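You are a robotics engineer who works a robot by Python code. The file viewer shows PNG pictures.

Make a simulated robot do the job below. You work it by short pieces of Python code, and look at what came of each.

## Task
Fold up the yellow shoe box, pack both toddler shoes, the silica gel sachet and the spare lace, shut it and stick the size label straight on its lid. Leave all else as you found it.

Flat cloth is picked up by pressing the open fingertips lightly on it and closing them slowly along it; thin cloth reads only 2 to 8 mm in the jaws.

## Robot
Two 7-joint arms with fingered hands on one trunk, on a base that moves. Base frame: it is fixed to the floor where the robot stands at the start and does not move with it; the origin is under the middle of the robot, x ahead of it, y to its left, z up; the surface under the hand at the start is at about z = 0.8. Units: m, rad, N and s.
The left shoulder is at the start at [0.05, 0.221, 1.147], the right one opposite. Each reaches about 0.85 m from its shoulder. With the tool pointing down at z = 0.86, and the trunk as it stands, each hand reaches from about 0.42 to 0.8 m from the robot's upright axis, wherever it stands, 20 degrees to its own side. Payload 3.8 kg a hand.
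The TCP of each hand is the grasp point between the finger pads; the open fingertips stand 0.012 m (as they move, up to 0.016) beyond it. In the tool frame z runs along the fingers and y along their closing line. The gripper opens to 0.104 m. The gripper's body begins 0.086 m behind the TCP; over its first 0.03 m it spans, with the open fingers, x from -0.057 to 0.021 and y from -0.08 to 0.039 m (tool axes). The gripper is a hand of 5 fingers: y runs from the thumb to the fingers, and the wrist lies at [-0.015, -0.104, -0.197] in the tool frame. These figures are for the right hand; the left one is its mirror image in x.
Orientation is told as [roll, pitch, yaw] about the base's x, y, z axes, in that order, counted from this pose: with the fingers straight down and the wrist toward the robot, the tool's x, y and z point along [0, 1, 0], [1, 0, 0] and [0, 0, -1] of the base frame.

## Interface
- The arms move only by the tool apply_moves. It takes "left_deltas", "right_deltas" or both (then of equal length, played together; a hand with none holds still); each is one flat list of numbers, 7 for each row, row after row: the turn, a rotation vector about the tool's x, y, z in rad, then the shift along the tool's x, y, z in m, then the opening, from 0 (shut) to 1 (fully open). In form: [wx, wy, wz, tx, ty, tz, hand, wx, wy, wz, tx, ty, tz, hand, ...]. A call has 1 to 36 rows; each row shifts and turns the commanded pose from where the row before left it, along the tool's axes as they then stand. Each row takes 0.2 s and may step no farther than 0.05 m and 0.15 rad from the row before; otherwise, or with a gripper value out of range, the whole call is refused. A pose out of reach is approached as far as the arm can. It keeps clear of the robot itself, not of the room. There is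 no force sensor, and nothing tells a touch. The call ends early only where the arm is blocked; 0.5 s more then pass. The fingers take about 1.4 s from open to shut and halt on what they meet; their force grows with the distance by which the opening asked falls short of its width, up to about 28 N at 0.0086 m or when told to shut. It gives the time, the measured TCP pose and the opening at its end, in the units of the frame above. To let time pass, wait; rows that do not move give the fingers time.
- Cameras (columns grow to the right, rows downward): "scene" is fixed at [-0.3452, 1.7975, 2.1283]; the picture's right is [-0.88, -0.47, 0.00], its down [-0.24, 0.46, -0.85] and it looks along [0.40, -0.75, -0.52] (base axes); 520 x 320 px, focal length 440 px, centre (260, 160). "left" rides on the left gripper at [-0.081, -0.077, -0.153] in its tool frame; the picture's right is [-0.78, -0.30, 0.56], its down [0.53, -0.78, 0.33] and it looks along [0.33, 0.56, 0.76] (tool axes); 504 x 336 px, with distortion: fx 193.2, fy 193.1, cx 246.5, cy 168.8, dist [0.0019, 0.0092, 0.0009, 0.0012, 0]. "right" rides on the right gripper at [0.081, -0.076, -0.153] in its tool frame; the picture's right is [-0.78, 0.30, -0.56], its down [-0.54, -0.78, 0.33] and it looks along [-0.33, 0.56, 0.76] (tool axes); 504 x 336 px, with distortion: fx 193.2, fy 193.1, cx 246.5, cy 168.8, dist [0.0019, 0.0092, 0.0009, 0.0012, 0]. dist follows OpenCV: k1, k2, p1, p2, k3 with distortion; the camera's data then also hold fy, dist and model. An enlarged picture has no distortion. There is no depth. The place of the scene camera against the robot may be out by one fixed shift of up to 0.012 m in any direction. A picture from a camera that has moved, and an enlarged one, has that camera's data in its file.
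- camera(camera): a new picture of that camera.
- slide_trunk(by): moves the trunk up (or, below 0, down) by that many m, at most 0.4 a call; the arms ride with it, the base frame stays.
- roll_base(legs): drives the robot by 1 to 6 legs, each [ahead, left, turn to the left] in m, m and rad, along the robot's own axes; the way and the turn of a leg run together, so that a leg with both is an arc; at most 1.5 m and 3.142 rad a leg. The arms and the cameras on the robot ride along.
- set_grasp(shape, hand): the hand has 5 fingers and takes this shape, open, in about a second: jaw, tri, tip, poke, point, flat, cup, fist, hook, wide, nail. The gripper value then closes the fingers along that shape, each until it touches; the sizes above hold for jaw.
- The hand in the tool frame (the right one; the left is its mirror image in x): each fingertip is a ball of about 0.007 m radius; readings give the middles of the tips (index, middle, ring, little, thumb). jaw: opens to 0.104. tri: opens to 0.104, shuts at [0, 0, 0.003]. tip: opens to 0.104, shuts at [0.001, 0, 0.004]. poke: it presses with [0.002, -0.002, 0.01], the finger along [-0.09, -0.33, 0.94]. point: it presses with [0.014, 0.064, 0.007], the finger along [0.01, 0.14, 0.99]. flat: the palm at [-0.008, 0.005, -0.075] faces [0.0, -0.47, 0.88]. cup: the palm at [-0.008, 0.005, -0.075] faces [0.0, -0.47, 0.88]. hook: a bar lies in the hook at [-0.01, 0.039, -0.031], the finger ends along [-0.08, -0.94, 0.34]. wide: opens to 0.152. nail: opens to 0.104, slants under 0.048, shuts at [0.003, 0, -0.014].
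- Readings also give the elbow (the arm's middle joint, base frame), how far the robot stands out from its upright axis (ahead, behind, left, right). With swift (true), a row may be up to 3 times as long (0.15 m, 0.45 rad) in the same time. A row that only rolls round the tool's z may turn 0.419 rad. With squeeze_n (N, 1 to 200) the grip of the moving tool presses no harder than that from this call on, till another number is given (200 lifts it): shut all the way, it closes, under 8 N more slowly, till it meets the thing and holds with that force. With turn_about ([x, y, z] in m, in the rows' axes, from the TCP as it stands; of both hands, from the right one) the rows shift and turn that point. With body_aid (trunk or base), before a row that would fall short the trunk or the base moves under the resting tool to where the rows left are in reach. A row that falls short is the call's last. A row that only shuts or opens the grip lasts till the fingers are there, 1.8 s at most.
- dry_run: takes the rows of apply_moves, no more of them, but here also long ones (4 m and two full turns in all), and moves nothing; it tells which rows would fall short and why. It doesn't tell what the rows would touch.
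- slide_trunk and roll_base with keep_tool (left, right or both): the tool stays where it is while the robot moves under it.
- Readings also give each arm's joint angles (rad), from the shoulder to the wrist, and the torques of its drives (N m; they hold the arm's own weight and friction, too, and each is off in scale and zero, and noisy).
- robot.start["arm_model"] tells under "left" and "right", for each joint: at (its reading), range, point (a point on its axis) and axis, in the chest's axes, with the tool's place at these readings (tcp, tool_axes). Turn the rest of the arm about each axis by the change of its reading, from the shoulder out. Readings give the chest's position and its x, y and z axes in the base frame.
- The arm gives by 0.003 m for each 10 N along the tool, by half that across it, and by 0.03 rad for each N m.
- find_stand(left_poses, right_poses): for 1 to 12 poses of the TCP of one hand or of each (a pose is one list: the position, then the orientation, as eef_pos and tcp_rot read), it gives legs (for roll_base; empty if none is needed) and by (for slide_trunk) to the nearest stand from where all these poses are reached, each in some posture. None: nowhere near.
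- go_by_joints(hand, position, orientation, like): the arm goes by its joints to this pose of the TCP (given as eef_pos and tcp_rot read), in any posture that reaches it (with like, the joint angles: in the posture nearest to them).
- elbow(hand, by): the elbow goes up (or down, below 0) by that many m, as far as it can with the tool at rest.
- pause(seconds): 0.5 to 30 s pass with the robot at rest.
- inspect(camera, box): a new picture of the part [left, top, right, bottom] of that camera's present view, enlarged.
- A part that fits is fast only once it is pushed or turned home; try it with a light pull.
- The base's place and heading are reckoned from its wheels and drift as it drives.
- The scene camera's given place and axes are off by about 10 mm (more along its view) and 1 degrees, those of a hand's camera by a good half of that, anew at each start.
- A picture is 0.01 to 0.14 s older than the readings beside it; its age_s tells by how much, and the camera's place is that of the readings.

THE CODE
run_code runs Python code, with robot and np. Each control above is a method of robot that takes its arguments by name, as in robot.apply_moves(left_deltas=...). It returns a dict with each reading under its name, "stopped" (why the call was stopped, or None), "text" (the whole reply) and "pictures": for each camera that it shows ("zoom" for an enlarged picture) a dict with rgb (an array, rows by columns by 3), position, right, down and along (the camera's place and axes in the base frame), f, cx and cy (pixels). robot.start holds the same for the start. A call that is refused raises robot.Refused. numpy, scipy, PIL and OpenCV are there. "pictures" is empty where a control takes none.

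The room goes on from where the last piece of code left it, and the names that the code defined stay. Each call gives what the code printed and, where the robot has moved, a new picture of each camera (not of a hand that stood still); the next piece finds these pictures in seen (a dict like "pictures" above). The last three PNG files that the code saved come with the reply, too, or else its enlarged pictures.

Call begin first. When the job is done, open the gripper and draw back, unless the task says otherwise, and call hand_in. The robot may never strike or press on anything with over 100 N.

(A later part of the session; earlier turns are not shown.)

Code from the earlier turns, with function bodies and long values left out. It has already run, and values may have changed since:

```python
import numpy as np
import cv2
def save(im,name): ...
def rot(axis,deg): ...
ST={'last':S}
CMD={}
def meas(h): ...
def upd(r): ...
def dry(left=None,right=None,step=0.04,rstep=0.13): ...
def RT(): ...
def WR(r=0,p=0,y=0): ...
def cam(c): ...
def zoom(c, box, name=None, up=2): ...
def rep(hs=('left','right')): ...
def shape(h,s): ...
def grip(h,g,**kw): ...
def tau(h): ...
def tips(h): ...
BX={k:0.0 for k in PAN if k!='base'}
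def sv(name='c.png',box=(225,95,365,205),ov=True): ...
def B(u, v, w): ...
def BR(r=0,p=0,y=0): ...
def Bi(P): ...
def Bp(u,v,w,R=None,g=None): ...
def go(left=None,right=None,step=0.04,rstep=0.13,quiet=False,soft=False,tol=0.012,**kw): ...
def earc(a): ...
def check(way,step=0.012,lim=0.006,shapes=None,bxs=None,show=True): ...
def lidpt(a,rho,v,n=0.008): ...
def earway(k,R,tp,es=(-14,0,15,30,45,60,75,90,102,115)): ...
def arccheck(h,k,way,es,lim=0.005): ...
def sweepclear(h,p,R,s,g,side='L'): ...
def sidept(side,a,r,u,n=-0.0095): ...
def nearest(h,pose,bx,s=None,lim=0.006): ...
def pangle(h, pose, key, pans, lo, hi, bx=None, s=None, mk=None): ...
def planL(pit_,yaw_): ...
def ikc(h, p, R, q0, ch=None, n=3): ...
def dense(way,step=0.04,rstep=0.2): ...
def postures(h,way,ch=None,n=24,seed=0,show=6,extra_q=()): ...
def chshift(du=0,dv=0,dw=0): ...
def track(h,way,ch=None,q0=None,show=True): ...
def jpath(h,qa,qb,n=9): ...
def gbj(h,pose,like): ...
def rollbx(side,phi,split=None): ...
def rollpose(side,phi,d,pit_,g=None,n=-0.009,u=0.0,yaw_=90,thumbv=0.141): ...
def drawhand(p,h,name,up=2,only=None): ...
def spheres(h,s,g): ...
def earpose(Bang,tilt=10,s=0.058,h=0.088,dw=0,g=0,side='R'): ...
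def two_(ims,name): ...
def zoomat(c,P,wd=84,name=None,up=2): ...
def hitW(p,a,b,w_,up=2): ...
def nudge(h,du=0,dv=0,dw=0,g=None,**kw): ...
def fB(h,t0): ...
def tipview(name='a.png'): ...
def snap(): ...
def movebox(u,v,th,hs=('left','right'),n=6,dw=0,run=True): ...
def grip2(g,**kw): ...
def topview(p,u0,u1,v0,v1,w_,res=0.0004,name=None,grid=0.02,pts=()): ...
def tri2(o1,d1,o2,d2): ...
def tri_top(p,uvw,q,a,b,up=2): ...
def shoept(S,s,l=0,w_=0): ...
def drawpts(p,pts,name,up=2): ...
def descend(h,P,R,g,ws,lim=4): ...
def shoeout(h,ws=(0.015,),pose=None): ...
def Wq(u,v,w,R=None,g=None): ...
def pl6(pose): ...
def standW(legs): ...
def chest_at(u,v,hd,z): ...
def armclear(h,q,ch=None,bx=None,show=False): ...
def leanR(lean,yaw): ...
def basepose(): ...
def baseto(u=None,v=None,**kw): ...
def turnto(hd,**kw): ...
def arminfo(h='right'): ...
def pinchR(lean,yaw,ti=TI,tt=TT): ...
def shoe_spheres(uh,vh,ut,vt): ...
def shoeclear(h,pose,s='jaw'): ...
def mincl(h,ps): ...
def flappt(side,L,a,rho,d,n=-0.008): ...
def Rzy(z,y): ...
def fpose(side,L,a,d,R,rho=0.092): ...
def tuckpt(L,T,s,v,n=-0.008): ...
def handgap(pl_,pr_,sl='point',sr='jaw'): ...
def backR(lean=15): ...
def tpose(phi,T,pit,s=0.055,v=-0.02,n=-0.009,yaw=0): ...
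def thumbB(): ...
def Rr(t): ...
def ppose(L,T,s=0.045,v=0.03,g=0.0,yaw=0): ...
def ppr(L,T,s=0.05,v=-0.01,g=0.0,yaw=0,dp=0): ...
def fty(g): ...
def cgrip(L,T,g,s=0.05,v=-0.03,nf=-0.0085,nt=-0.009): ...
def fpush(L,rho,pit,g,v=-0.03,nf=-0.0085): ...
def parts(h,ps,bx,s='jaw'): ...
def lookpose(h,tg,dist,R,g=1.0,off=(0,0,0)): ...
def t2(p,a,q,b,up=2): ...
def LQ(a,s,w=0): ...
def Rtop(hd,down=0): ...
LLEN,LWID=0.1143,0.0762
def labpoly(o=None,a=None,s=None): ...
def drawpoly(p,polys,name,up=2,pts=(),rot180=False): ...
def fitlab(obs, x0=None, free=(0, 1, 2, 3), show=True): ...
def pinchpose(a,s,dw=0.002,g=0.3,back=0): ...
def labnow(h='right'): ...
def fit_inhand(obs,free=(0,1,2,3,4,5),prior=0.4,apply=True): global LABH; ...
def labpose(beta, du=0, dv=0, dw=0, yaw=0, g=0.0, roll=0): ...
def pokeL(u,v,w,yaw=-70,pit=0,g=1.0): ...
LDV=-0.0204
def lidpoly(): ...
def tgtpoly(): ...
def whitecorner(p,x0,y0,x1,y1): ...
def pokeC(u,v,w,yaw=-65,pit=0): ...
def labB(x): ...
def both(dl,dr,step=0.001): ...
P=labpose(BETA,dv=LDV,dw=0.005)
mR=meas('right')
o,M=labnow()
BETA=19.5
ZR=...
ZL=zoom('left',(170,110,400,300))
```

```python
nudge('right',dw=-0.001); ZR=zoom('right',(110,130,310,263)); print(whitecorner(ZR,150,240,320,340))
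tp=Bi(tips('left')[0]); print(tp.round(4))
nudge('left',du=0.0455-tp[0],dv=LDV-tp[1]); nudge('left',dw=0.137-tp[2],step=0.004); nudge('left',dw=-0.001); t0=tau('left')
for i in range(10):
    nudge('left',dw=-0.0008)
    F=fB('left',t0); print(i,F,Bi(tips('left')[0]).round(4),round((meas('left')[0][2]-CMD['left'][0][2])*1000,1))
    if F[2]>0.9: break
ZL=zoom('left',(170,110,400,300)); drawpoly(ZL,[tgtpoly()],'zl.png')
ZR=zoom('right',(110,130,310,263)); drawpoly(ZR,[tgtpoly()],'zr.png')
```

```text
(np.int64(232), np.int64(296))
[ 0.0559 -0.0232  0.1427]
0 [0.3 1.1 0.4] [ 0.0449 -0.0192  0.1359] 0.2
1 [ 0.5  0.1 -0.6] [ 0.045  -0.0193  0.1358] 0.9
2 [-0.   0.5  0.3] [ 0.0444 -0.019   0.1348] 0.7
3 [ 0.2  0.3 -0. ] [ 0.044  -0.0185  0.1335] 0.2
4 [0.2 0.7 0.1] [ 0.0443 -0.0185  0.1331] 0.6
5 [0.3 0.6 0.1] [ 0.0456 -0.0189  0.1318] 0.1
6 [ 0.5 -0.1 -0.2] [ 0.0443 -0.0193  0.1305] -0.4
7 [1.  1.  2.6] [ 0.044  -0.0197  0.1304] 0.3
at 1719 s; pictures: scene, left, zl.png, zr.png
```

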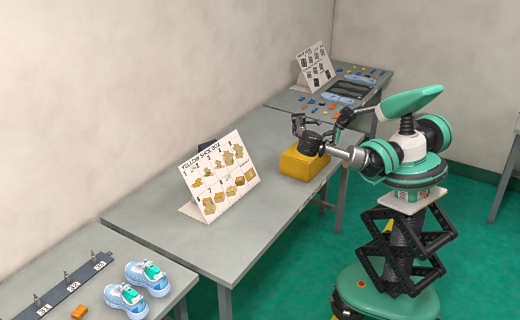

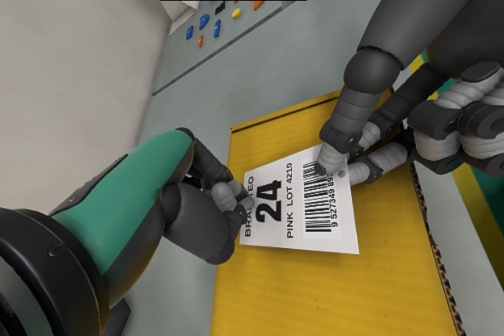

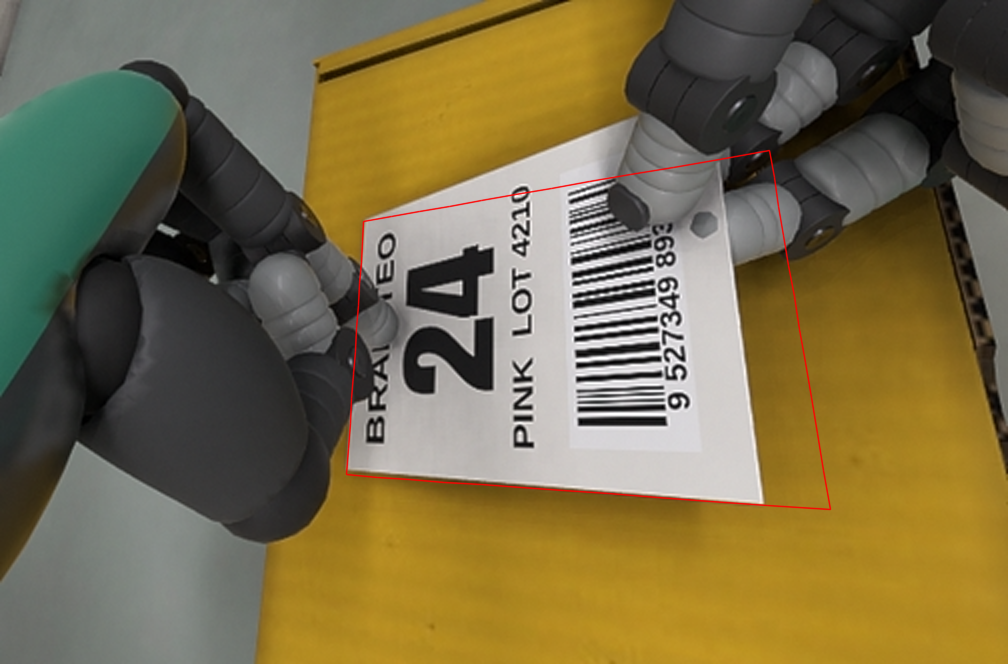

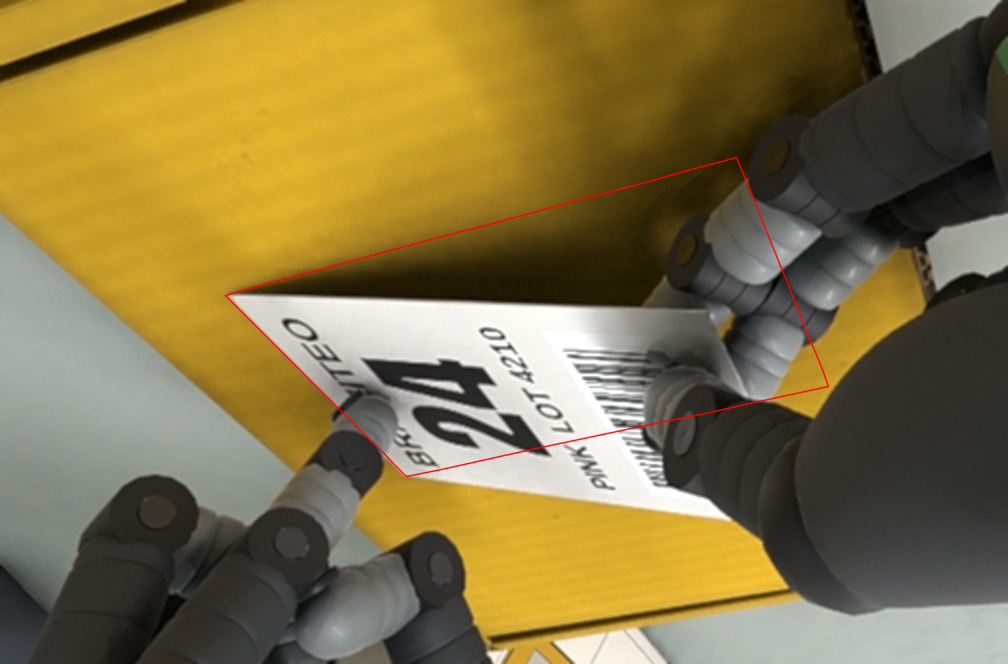

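```python
nudge('right',dw=0.003,g=0.11,step=0.0015); upd(robot.pause(seconds=0.5))
print(np.round(ST['last']['right_fingertips'],4)[[0,1,4]].tolist(),[Bi(t).round(4) for t in tips('right')[[0,1,4]]],fB('left',t0))
ZL=zoom('left',(170,110,400,300)); drawpoly(ZL,[tgtpoly()],'zl.png')
ZR=zoom('right',(110,130,310,263)); drawpoly(ZR,[tgtpoly()],'zr.png')
ex=RT()@rot([0,0,1],BX['th']); Pout=(CMD['right'][0]+ex@np.array([-0.048,0,0.0]),CMD['right'][1],0.11)
check(dict(right=Pout),shapes={'right':'jaw','left':'poke'},lim=0.012); dry(right=Pout,step=0.05)
```

```text
[[0.0082, 0.0107, 0.0041], [-0.0092, 0.0102, 0.0024], [0.0006, -0.0084, 0.001]] [array([-0.039 , -0.0437,  0.1449]), array([-0.0493, -0.0299,  0.148 ]), array([-0.0385, -0.0371,  0.1646])] [0.1 0.5 2. ]
check(4): r idx-F 12@0; r idx-lid 10@0; r mid-lid 11@0; r idx-T 10@0; r mid-T 11@0
every row is in reach
right fingertips at the last pose, as now bent (base frame): [[0.314, -0.108, 0.944], [0.306, -0.093, 0.947], [0.249, -0.109, 0.987], [0.24, -0.101, 0.991], [0.315, -0.102, 0.964]]
at 1720 s; pictures: scene, right, zl.png, zr.png
```

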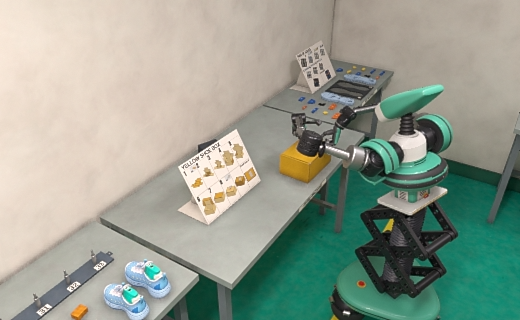

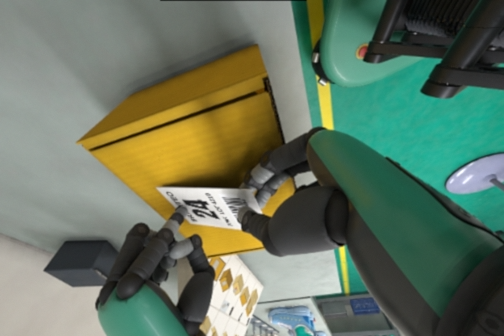

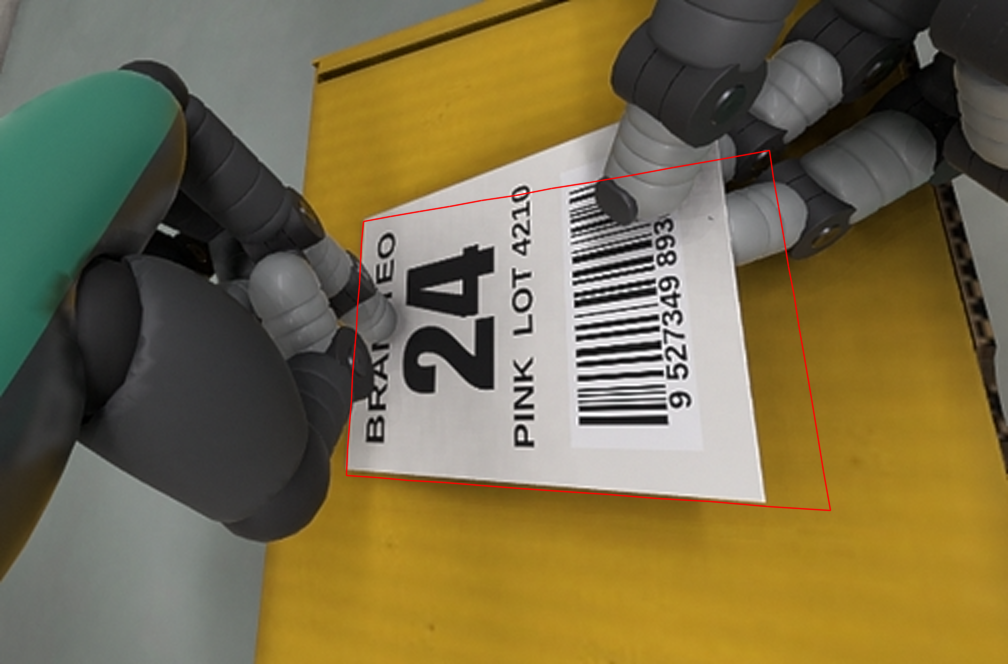

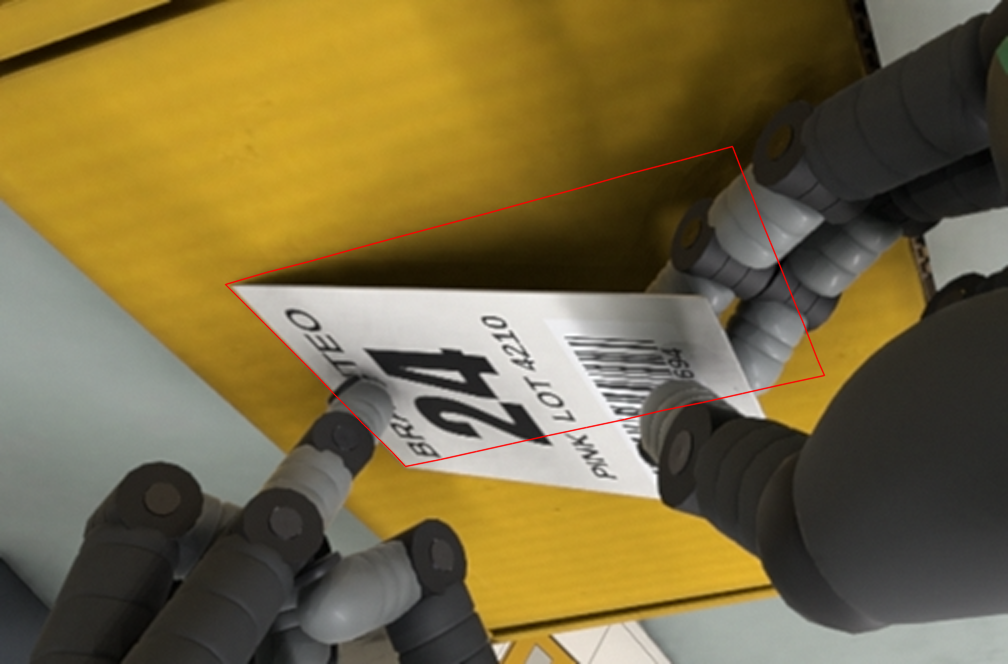

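```python
Pout=(CMD['right'][0]+ex@np.array([-0.048,0,-0.002]),CMD['right'][1],0.15)
go(right=Pout,step=0.05); upd(robot.pause(seconds=0.5))
print([Bi(t).round(4) for t in tips('right')[[0,1,4]]],fB('left',t0))
ZL=zoom('left',(170,110,400,300)); drawpoly(ZL,[tgtpoly()],'zl.png')
ZR=zoom('right',(70,130,270,263)); drawpoly(ZR,[tgtpoly()],'zr.png')
```

```text
right W [-0.123  -0.0109  0.1547] rpy [ -18.4   68.1 -166.4] gap 0.0154 tri err mm [ 2.9  0.2 -0.9] deg [-0.  -0.1 -0.2] q [ 1.85  0.5  -1.52  2.06  1.38 -1.12 -2.37]
[array([-0.0878, -0.0434,  0.1383]), array([-0.0971, -0.0293,  0.1408]), array([-0.0809, -0.0345,  0.1687])] [ 0.5  0.4 -0.1]
at 1722 s; pictures: scene, right, zl.png, zr.png
```

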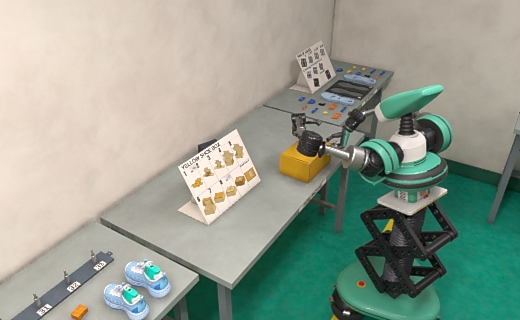

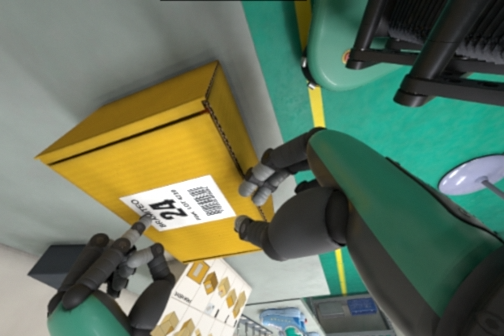

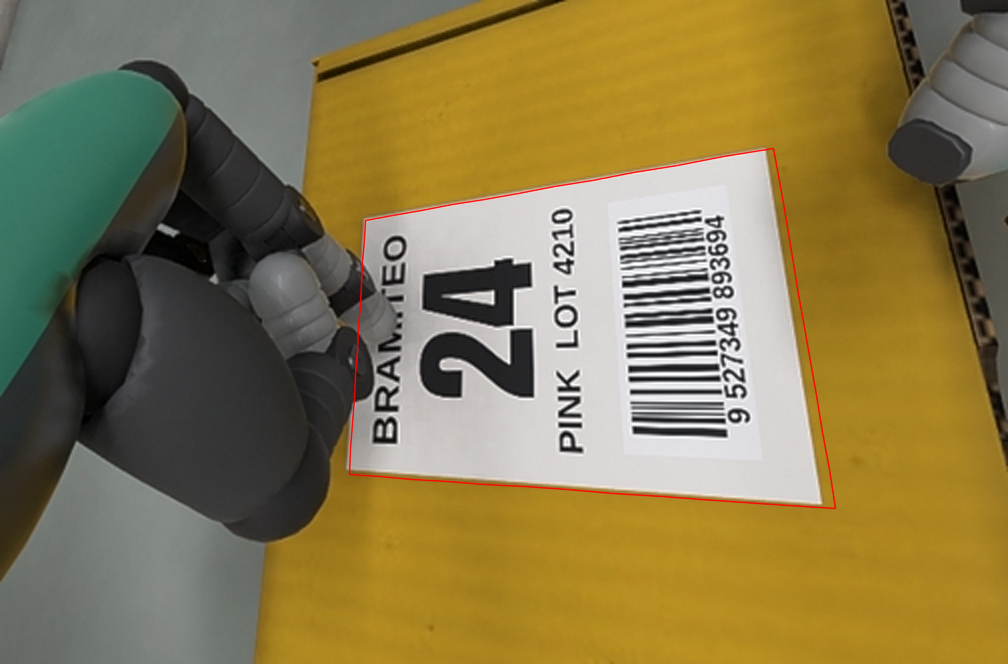

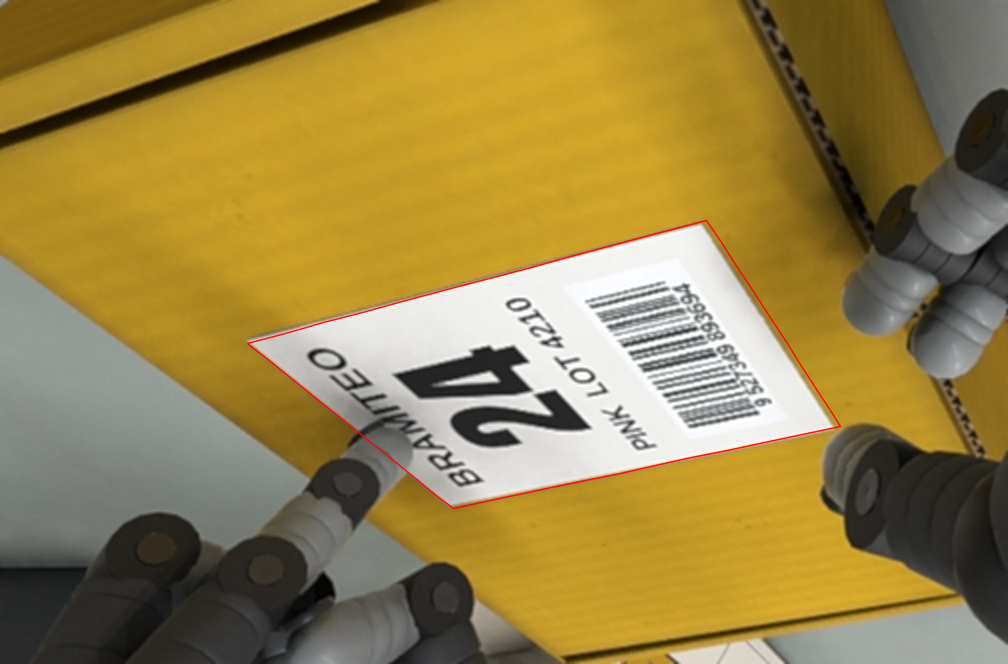

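```python
nudge('right',du=-0.035,dv=-0.03,dw=0.03,step=0.02)
def dab(u,v,fz=8,hold=1.5,w0=0.131):
    tp=Bi(tips('left')[0])
    if tp[2]<0.136: nudge('left',dw=0.139-tp[2],step=0.004)
    tp=Bi(tips('left')[0]); nudge('left',du=u-tp[0],dv=v-tp[1],dw=0.139-tp[2],step=0.02)
    nudge('left',dw=w0+0.001-0.139,step=0.004); nudge('left',dw=-0.001); t0=tau('left')
    for i in range(9):
        nudge('left',dw=-0.0015); F=fB('left',t0); tp=Bi(tips('left')[0])
        if F[2]>fz or tp[2]<0.121: break
    upd(robot.pause(seconds=hold)); print('dab',(u,v),'steps',i+1,F,fB('left',t0),Bi(tips('left')[0]).round(4))
dab(0.0,LDV)
ZL=zoom('left',(150,110,380,300)); drawpoly(ZL,[tgtpoly()],'zl.png')
p=sv('s.png',(275,120,345,190),ov=False)
```

```text
dab (0.0, -0.0204) steps 7 [-1.4  2.1 11.3] [-1.2  2.4 10.1] [ 0.0013 -0.02    0.1267]
at 1731 s; pictures: scene, right, left, zl.png, s.png
```

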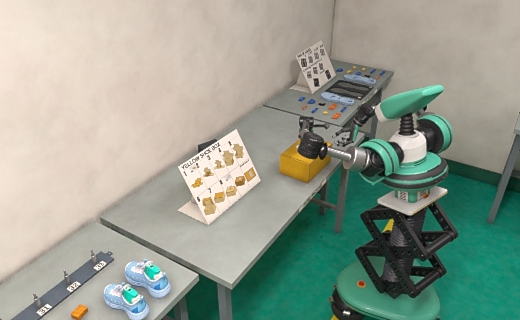

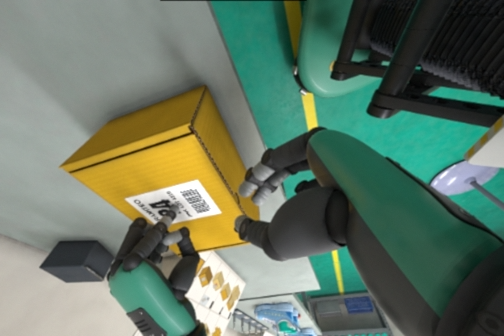

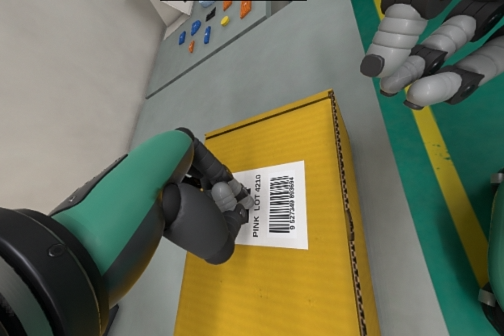

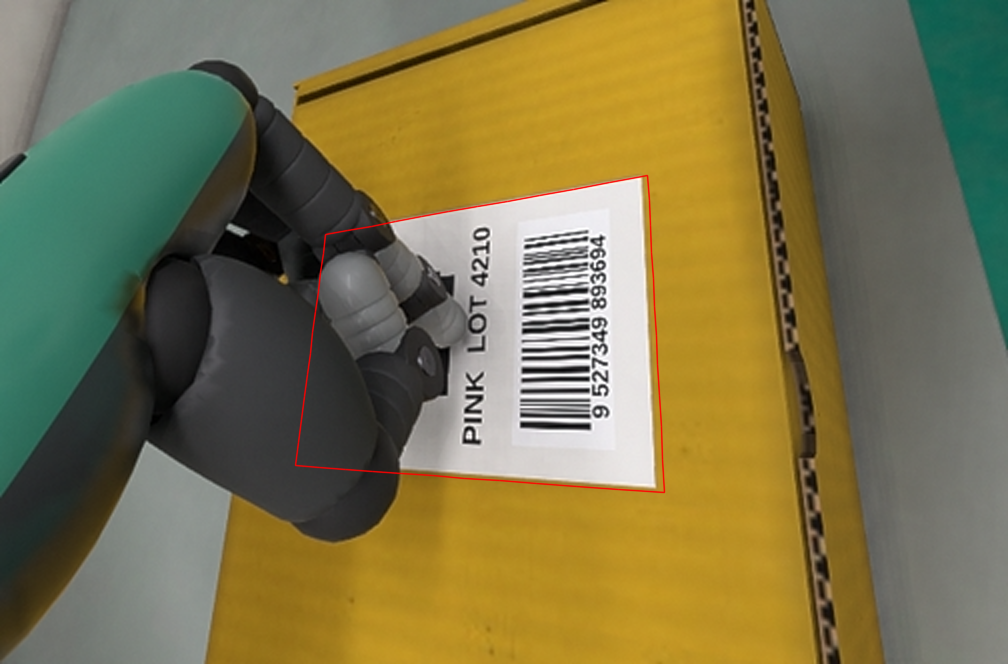

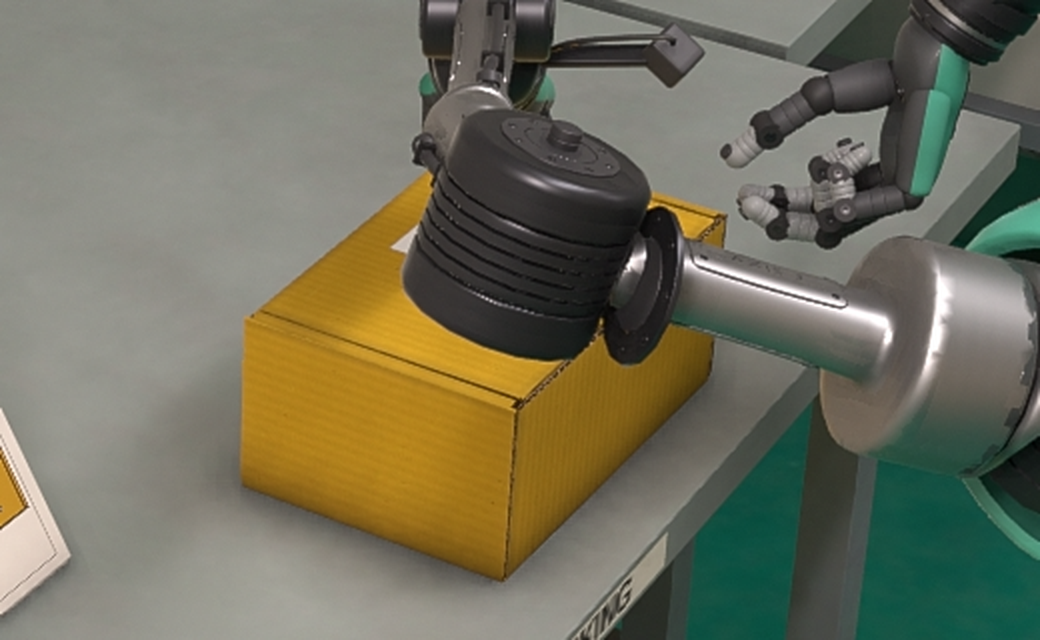

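```python
Pr2=(CMD['right'][0]+ex@np.array([0.0,-0.10,0.03]),CMD['right'][1],0.15)
r=dry(right=Pr2); go(right=Pr2,step=0.03)
for u_,s_ in [(0.045,0),(0.045,0.027),(0.0,0.027),(-0.045,0.027),(-0.045,0)]:
    dab(u_,LDV+s_,fz=6.5,hold=1.0,w0=0.130)
ZL=zoom('left',(150,110,380,300)); drawpoly(ZL,[tgtpoly()],'zl.png')
```

```text
every row is in reach
right fingertips at the last pose, as now bent (base frame): [[0.266, -0.235, 0.998], [0.258, -0.22, 1.0], [0.211, -0.231, 1.044], [0.201, -0.225, 1.048], [0.273, -0.226, 1.028]]
right W [-0.1636 -0.1394  0.2141] rpy [ -18.4   68.2 -166.2] gap 0.0155 tri err mm [ 0.2  0.9 -1.5] deg [ 0.  -0.2 -0.1] q [ 1.89  0.95 -1.36  2.2   1.68 -1.21 -2.7 ]
dab (0.045, -0.0204) steps 5 [-0.1  0.3  9.1] [ 0.1 -0.   8.6] [ 0.0435 -0.0158  0.1252]
dab (0.045, 0.006599999999999998) steps 4 [-0.6  0.1  7.6] [-1.1  0.4  8.6] [0.0441 0.0057 0.1267]
dab (0.0, 0.006599999999999998) steps 5 [ 0.3 -0.1  7.3] [-0.2  0.5  8.1] [-0.0006  0.0062  0.1261]
dab (-0.045, 0.006599999999999998) steps 6 [0.4 0.3 8.5] [0.4 0.9 8.6] [-0.0467  0.0044  0.1277]
dab (-0.045, -0.0204) steps 4 [ 0.3 -0.   6.9] [ 0.8 -0.   5.6] [-0.0445 -0.0198  0.1267]
at 1768 s; pictures: scene, right, left, zl.png
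```

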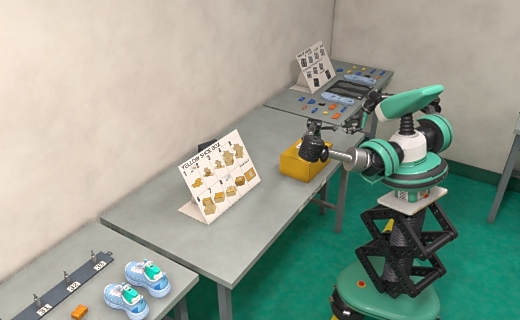

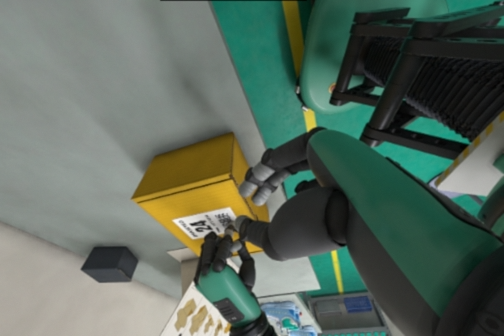

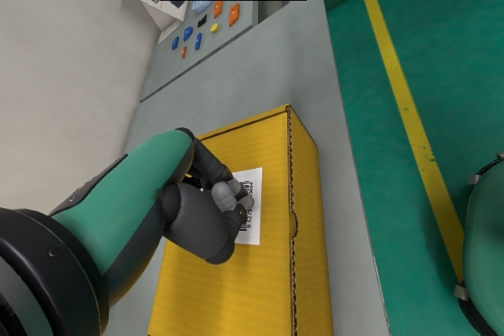

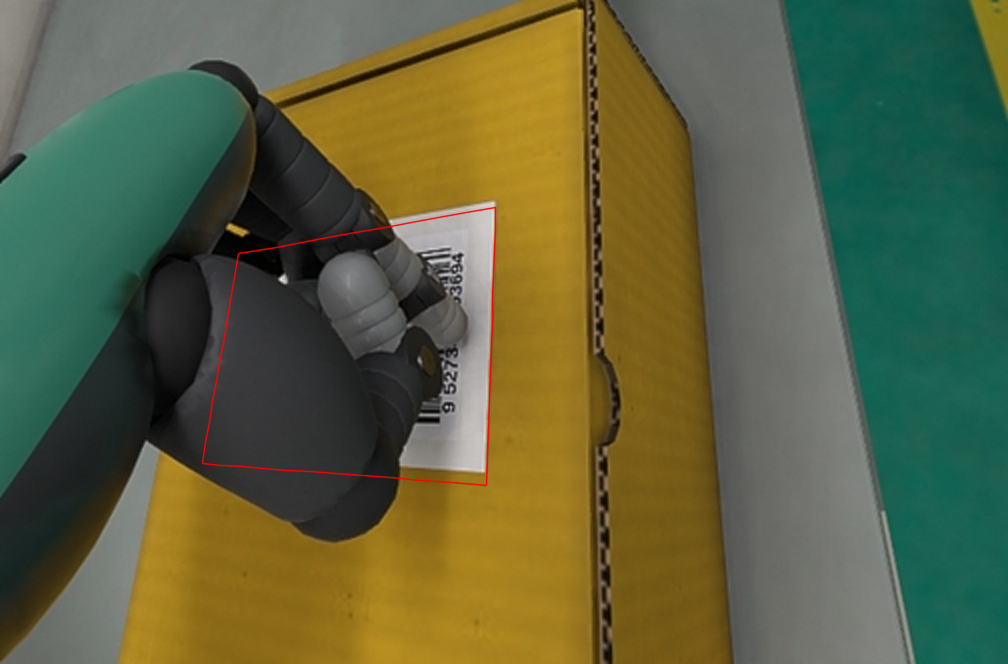

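```python
for u_,s_ in [(-0.045,-0.027),(0.0,-0.027),(0.045,-0.027)]:
    dab(u_,LDV+s_,fz=6.5,hold=1.0,w0=0.130)
nudge('left',dw=0.02,step=0.005)
Pv=Bp(0.085,0.02,0.225,BR(0,0,-60),1.0)
r=dry(left=Pv); go(left=Pv,step=0.02); upd(robot.pause(seconds=1))
ZL=zoom('left',(245,70,504,336),'zl.png')
```

```text
dab (-0.045, -0.0474) steps 5 [-0.7  0.7  8.9] [-0.1  0.7  7.8] [-0.045  -0.0452  0.1264]
dab (0.0, -0.0474) steps 6 [-1.2  0.4  9.3] [ 0.2 -0.4  7.5] [-0.0012 -0.0464  0.1262]
dab (0.045, -0.0474) steps 5 [-0.4  0.6  8.4] [0.  0.5 7.5] [ 0.0448 -0.0488  0.127 ]
every row is in reach
left fingertips at the last pose, as now bent (base frame): [[0.49, -0.063, 1.024], [0.498, -0.053, 1.074], [0.511, -0.044, 1.082], [0.522, -0.038, 1.089], [0.485, -0.061, 1.068]]
left W [0.053  0.0413 0.2272] rpy [  0.   -0.3 -61.3] gap 0.0 poke err mm [ 0.5 -0.8  2.2] deg [-0.3 -0.2  0. ] q [-0.75  2.24  1.1   1.48  2.09 -1.   -0.26]
at 1794 s; pictures: scene, left, zl.png
```

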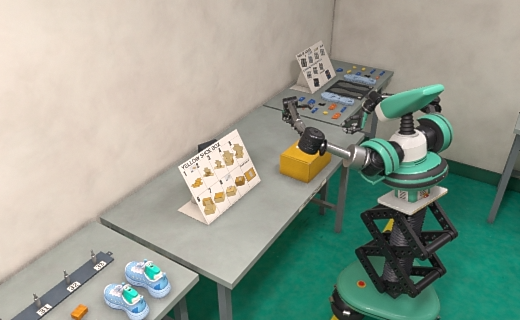

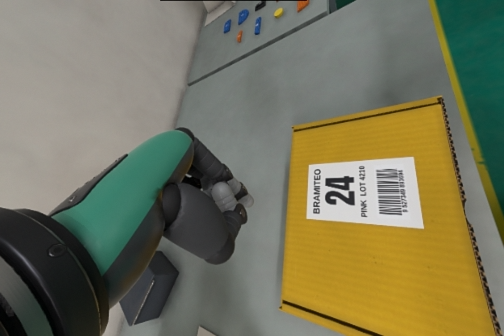

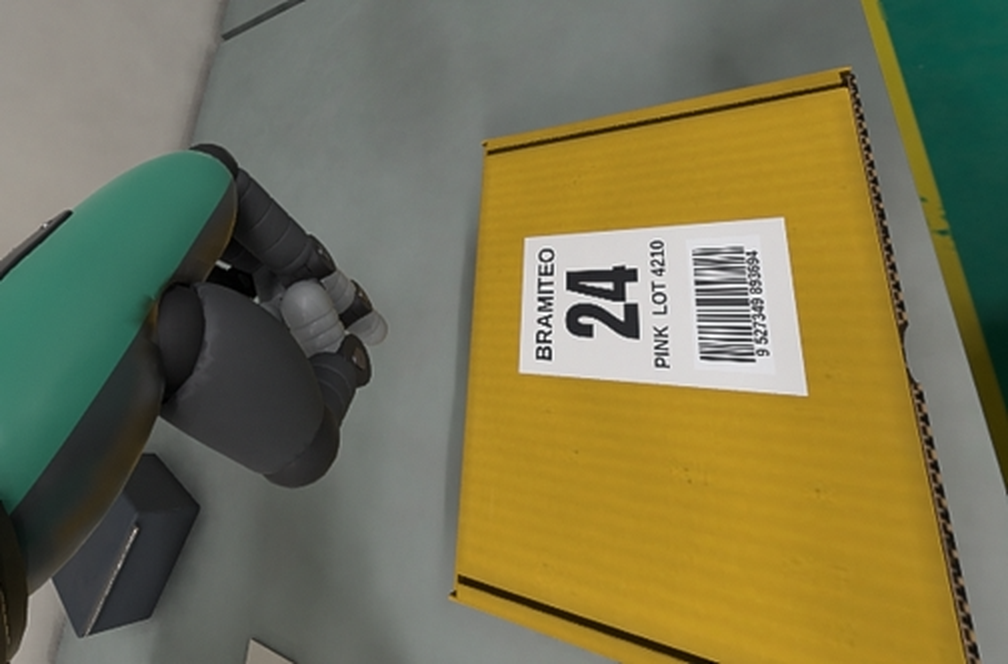

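```python
def meas_label(p,lab,lid):
    Lc=np.array([Bi(hitW(p,*a,0.1205))[:2] for a in lab]); Dc=np.array([Bi(hitW(p,*a,0.1200))[:2] for a in lid])
    print('label FR,FL,NL,NR',Lc.round(4).tolist()); print('lid BR,FR,BL,left-edge,front-edge',Dc.round(4).tolist())
    ang=lambda a,b: np.degrees(np.arctan2(*(a-b)[::-1]))
    print('label yaw',round(ang(Lc[0],Lc[3]),2),round(ang(Lc[1],Lc[2]),2),round(ang(Lc[1],Lc[0])-90,2),round(ang(Lc[2],Lc[3])-90,2),'| lid yaw',round(ang(Dc[0],Dc[1]),2),round(ang(Dc[2],Dc[3]),2),round(ang(Dc[2],Dc[0])-90,2),round(ang(Dc[4],Dc[1])-90,2))
    c=Lc.mean(0); print('centre rel lid: u %.4f v %.4f'%(c[0]-((Dc[0,0]+Dc[2,0])/2+(Dc[1,0]+Dc[4,0])/2)/2, c[1]-((Dc[0,1]+Dc[1,1])/2+(Dc[2,1]+Dc[3,1])/2)/2))
meas_label(ZL,[(525,238),(519,373),(807,396),(784,218)],[(487,156),(847,86),(457,575),(728,662),(958,660)])
Z_before=ZL
go(left=[pokeC(0.03,LDV,0.16),pokeC(0.03,LDV,0.136)],step=0.02,quiet=True)
tp=Bi(tips('left')[0]); nudge('left',dw=0.131-tp[2]); nudge('left',dw=-0.001); t0=tau('left')
for i in range(8):
    nudge('left',dw=-0.0008); F=fB('left',t0); print(i,F,Bi(tips('left')[0]).round(4))
    if F[2]>1.2: break
ZA=zoom('left',(170,110,400,300)); drawpoly(ZA,[tgtpoly()],'za.png')
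nudge('left',du=-0.005,step=0.001); print(fB('left',t0),Bi(tips('left')[0]).round(4))
ZB=zoom('left',(170,110,400,300)); drawpoly(ZB,[tgtpoly()],'zb.png')
```

```text
label FR,FL,NL,NR [[0.058, -0.0577], [0.0584, 0.0178], [-0.0544, 0.018], [-0.0551, -0.0573]]
lid BR,FR,BL,left-edge,front-edge [[0.0846, -0.1163], [-0.0826, -0.1183], [0.0852, 0.1169], [-0.0222, 0.1153], [-0.0813, 0.0944]]
label yaw -0.19 -0.11 -0.3 -0.48 | lid yaw 0.65 0.86 -0.15 -0.35
centre rel lid: u 0.0003 v -0.0192
0 [ 0.4 -0.  -0.4] [ 0.0313 -0.0176  0.1308]
1 [-0.2  0.6  0.7] [ 0.0303 -0.0178  0.1297]
2 [-0.1  0.9  0.8] [ 0.0305 -0.0178  0.1292]
3 [0.3 0.7 0.4] [ 0.031  -0.0173  0.1269]
4 [-0.3  1.3  1.5] [ 0.0311 -0.0173  0.1268]
[0.4 0.5 1.9] [ 0.0257 -0.0168  0.1273]
at 1800 s; pictures: scene, left, za.png, zb.png
```

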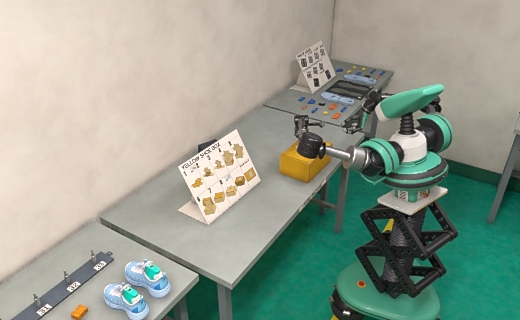

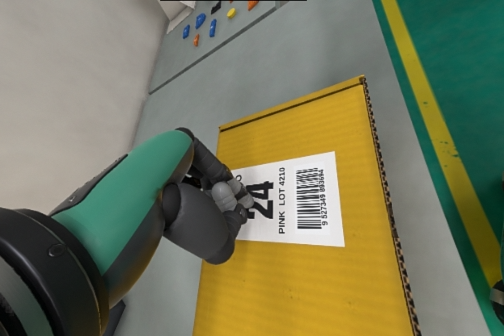

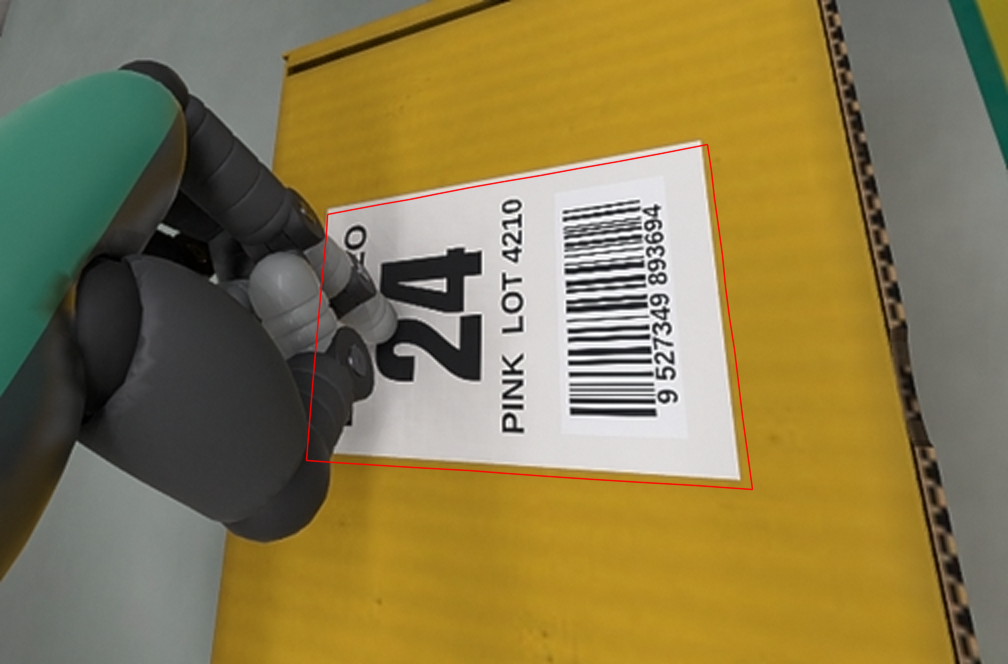

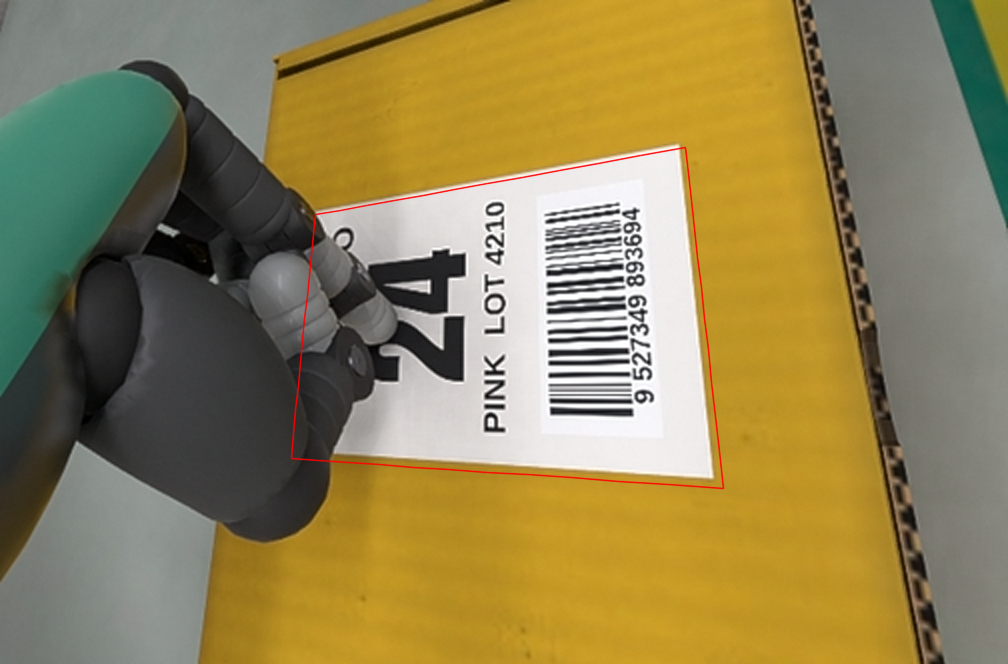

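```python
for i in range(4):
    nudge('left',dw=-0.0008); F=fB('left',t0); print(i,F)
    if F[2]>3.5: break
ZA=zoom('left',(170,110,400,300)); drawpoly(ZA,[tgtpoly()],'za.png')
nudge('left',du=0.007,step=0.001); print(fB('left',t0),Bi(tips('left')[0]).round(4))
ZB=zoom('left',(170,110,400,300)); drawpoly(ZB,[tgtpoly()],'zb.png')
nudge('left',dw=0.02,step=0.004)
go(left=Pv,step=0.02); upd(robot.pause(seconds=1))
ZL=zoom('left',(245,70,504,336),'zl.png')
```

```text
0 [-0.3  1.1  3.9]
[-1.1  0.3  3.5] [ 0.0308 -0.0159  0.1252]
left W [0.0537 0.0422 0.226 ] rpy [ -0.1  -0.1 -61.3] gap 0.0 poke err mm [1.2 0.  1. ] deg [-0.1  0.1 -0. ] q [-0.76  2.24  1.11  1.48  2.08 -1.   -0.26]
at 1806 s; pictures: scene, left, za.png, zb.png, zl.png
```

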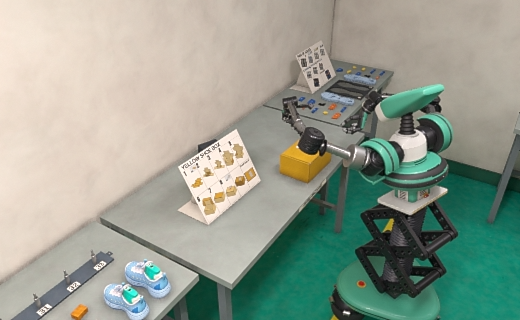

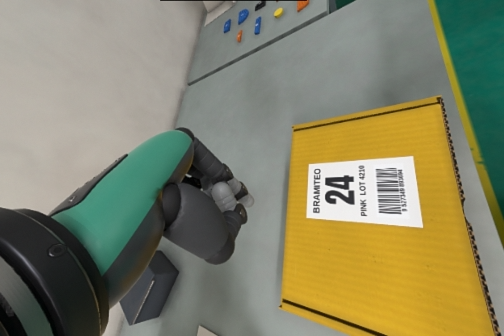

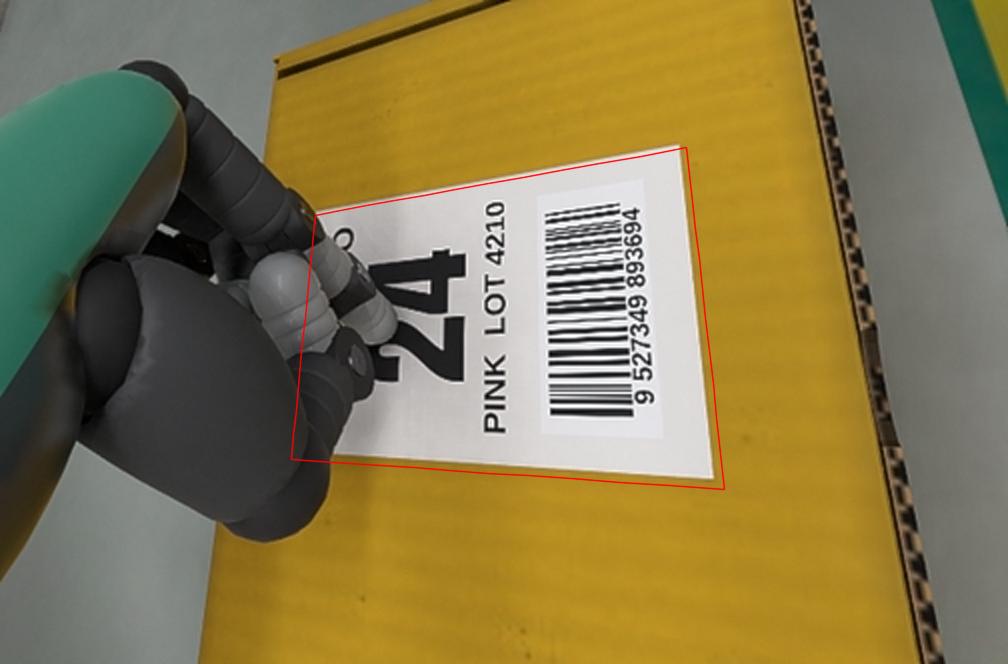

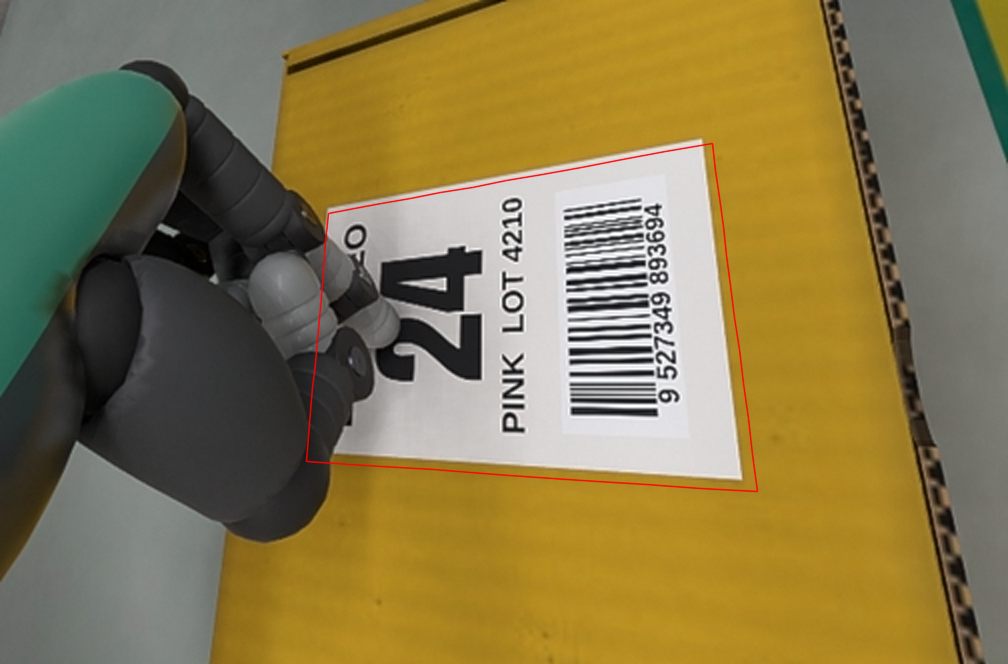

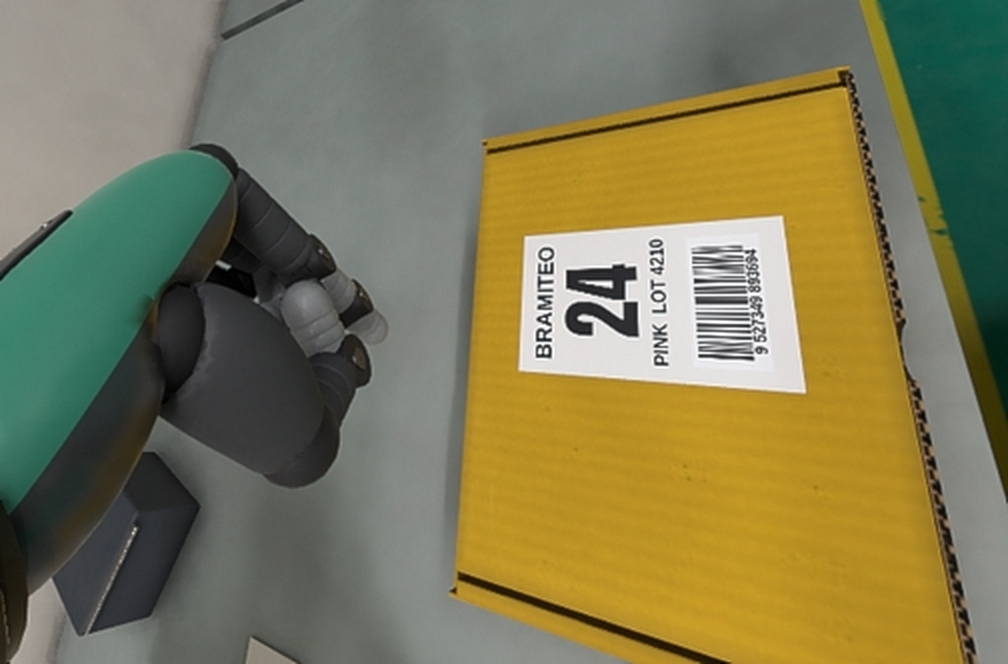

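```python
wayL=[Bp(0.03,0.14,0.27,BR(0,0,-45),1.0),Wq(-0.08,0.24,0.27,WR(0,0,-30),1.0)]
check(dict(left=wayL),shapes={'right':'jaw','left':'poke'},lim=0.03); r=dry(left=wayL); assert 'every row' in r['text']
go(left=wayL)
go(right=(CMD['right'][0]+RT()@np.array([0,-0.03,0.04]),CMD['right'][1],0.15))
shape('left','jaw'); shape('right','jaw')
baseto(-0.76,0.04); upd(robot.pause(seconds=20))
rep(['left','right'])
now_=cam('scene')['rgb']; st_=robot.start['pictures']['scene']['rgb']
save(np.vstack([cv2.resize(np.ascontiguousarray(i),None,fx=2,fy=2,interpolation=cv2.INTER_CUBIC) for i in (st_,now_)]),'cmp.png')
p=sv('s.png',(270,120,350,190),ov=False)
zoomat('right',B(0,0,0.07),200,'zr.png');
```

```text
check(22): clear
every row is in reach
left fingertips at the last pose, as now bent (base frame): [[0.372, 0.142, 1.068], [0.374, 0.155, 1.118], [0.38, 0.17, 1.126], [0.386, 0.181, 1.133], [0.366, 0.142, 1.112]]
left W [-0.0789  0.2397  0.2717] rpy [ -0.1  -0.6 -30.2] gap 0.0 poke err mm [ 1.1 -0.3  1.7] deg [-0.3 -0.5 -0.2] q [-0.21  1.45  1.07  2.14  1.62 -1.55  0.33]
right W [-0.1634 -0.169   0.255 ] rpy [ -18.4   68.1 -166.2] gap 0.0155 tri err mm [ 0.4  1.3 -0.6] deg [-0.  -0.2 -0.1] q [ 1.92  1.   -1.3   2.14  1.79 -1.29 -2.8 ]
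chest W [-0.7406  0.0344  0.2972] pitch 12.0 base W [-0.768  0.046] hd -19.8 [-0.173, 0.283] [0.509, 0.368, 0.58, 0.521]
left W [-0.2486  0.2393  0.2701] rpy [  0.   -0.2 -29.9] gap 0.0962 jaw err mm [ 2.   1.1 -2.5] deg [0. 0. 0.] q [-0.21  1.46  1.07  2.14  1.62 -1.56  0.33]
right W [-0.3367 -0.1704  0.2544] rpy [ -18.4   68.1 -166.4] gap 0.0967 jaw err mm [ 0.7  0.5 -0.1] deg [-0.   0.1 -0.1] q [ 1.92  1.   -1.3   2.14  1.79 -1.29 -2.8 ]
at 1834 s; pictures: scene, right, left, cmp.png, s.png, zr.png
```

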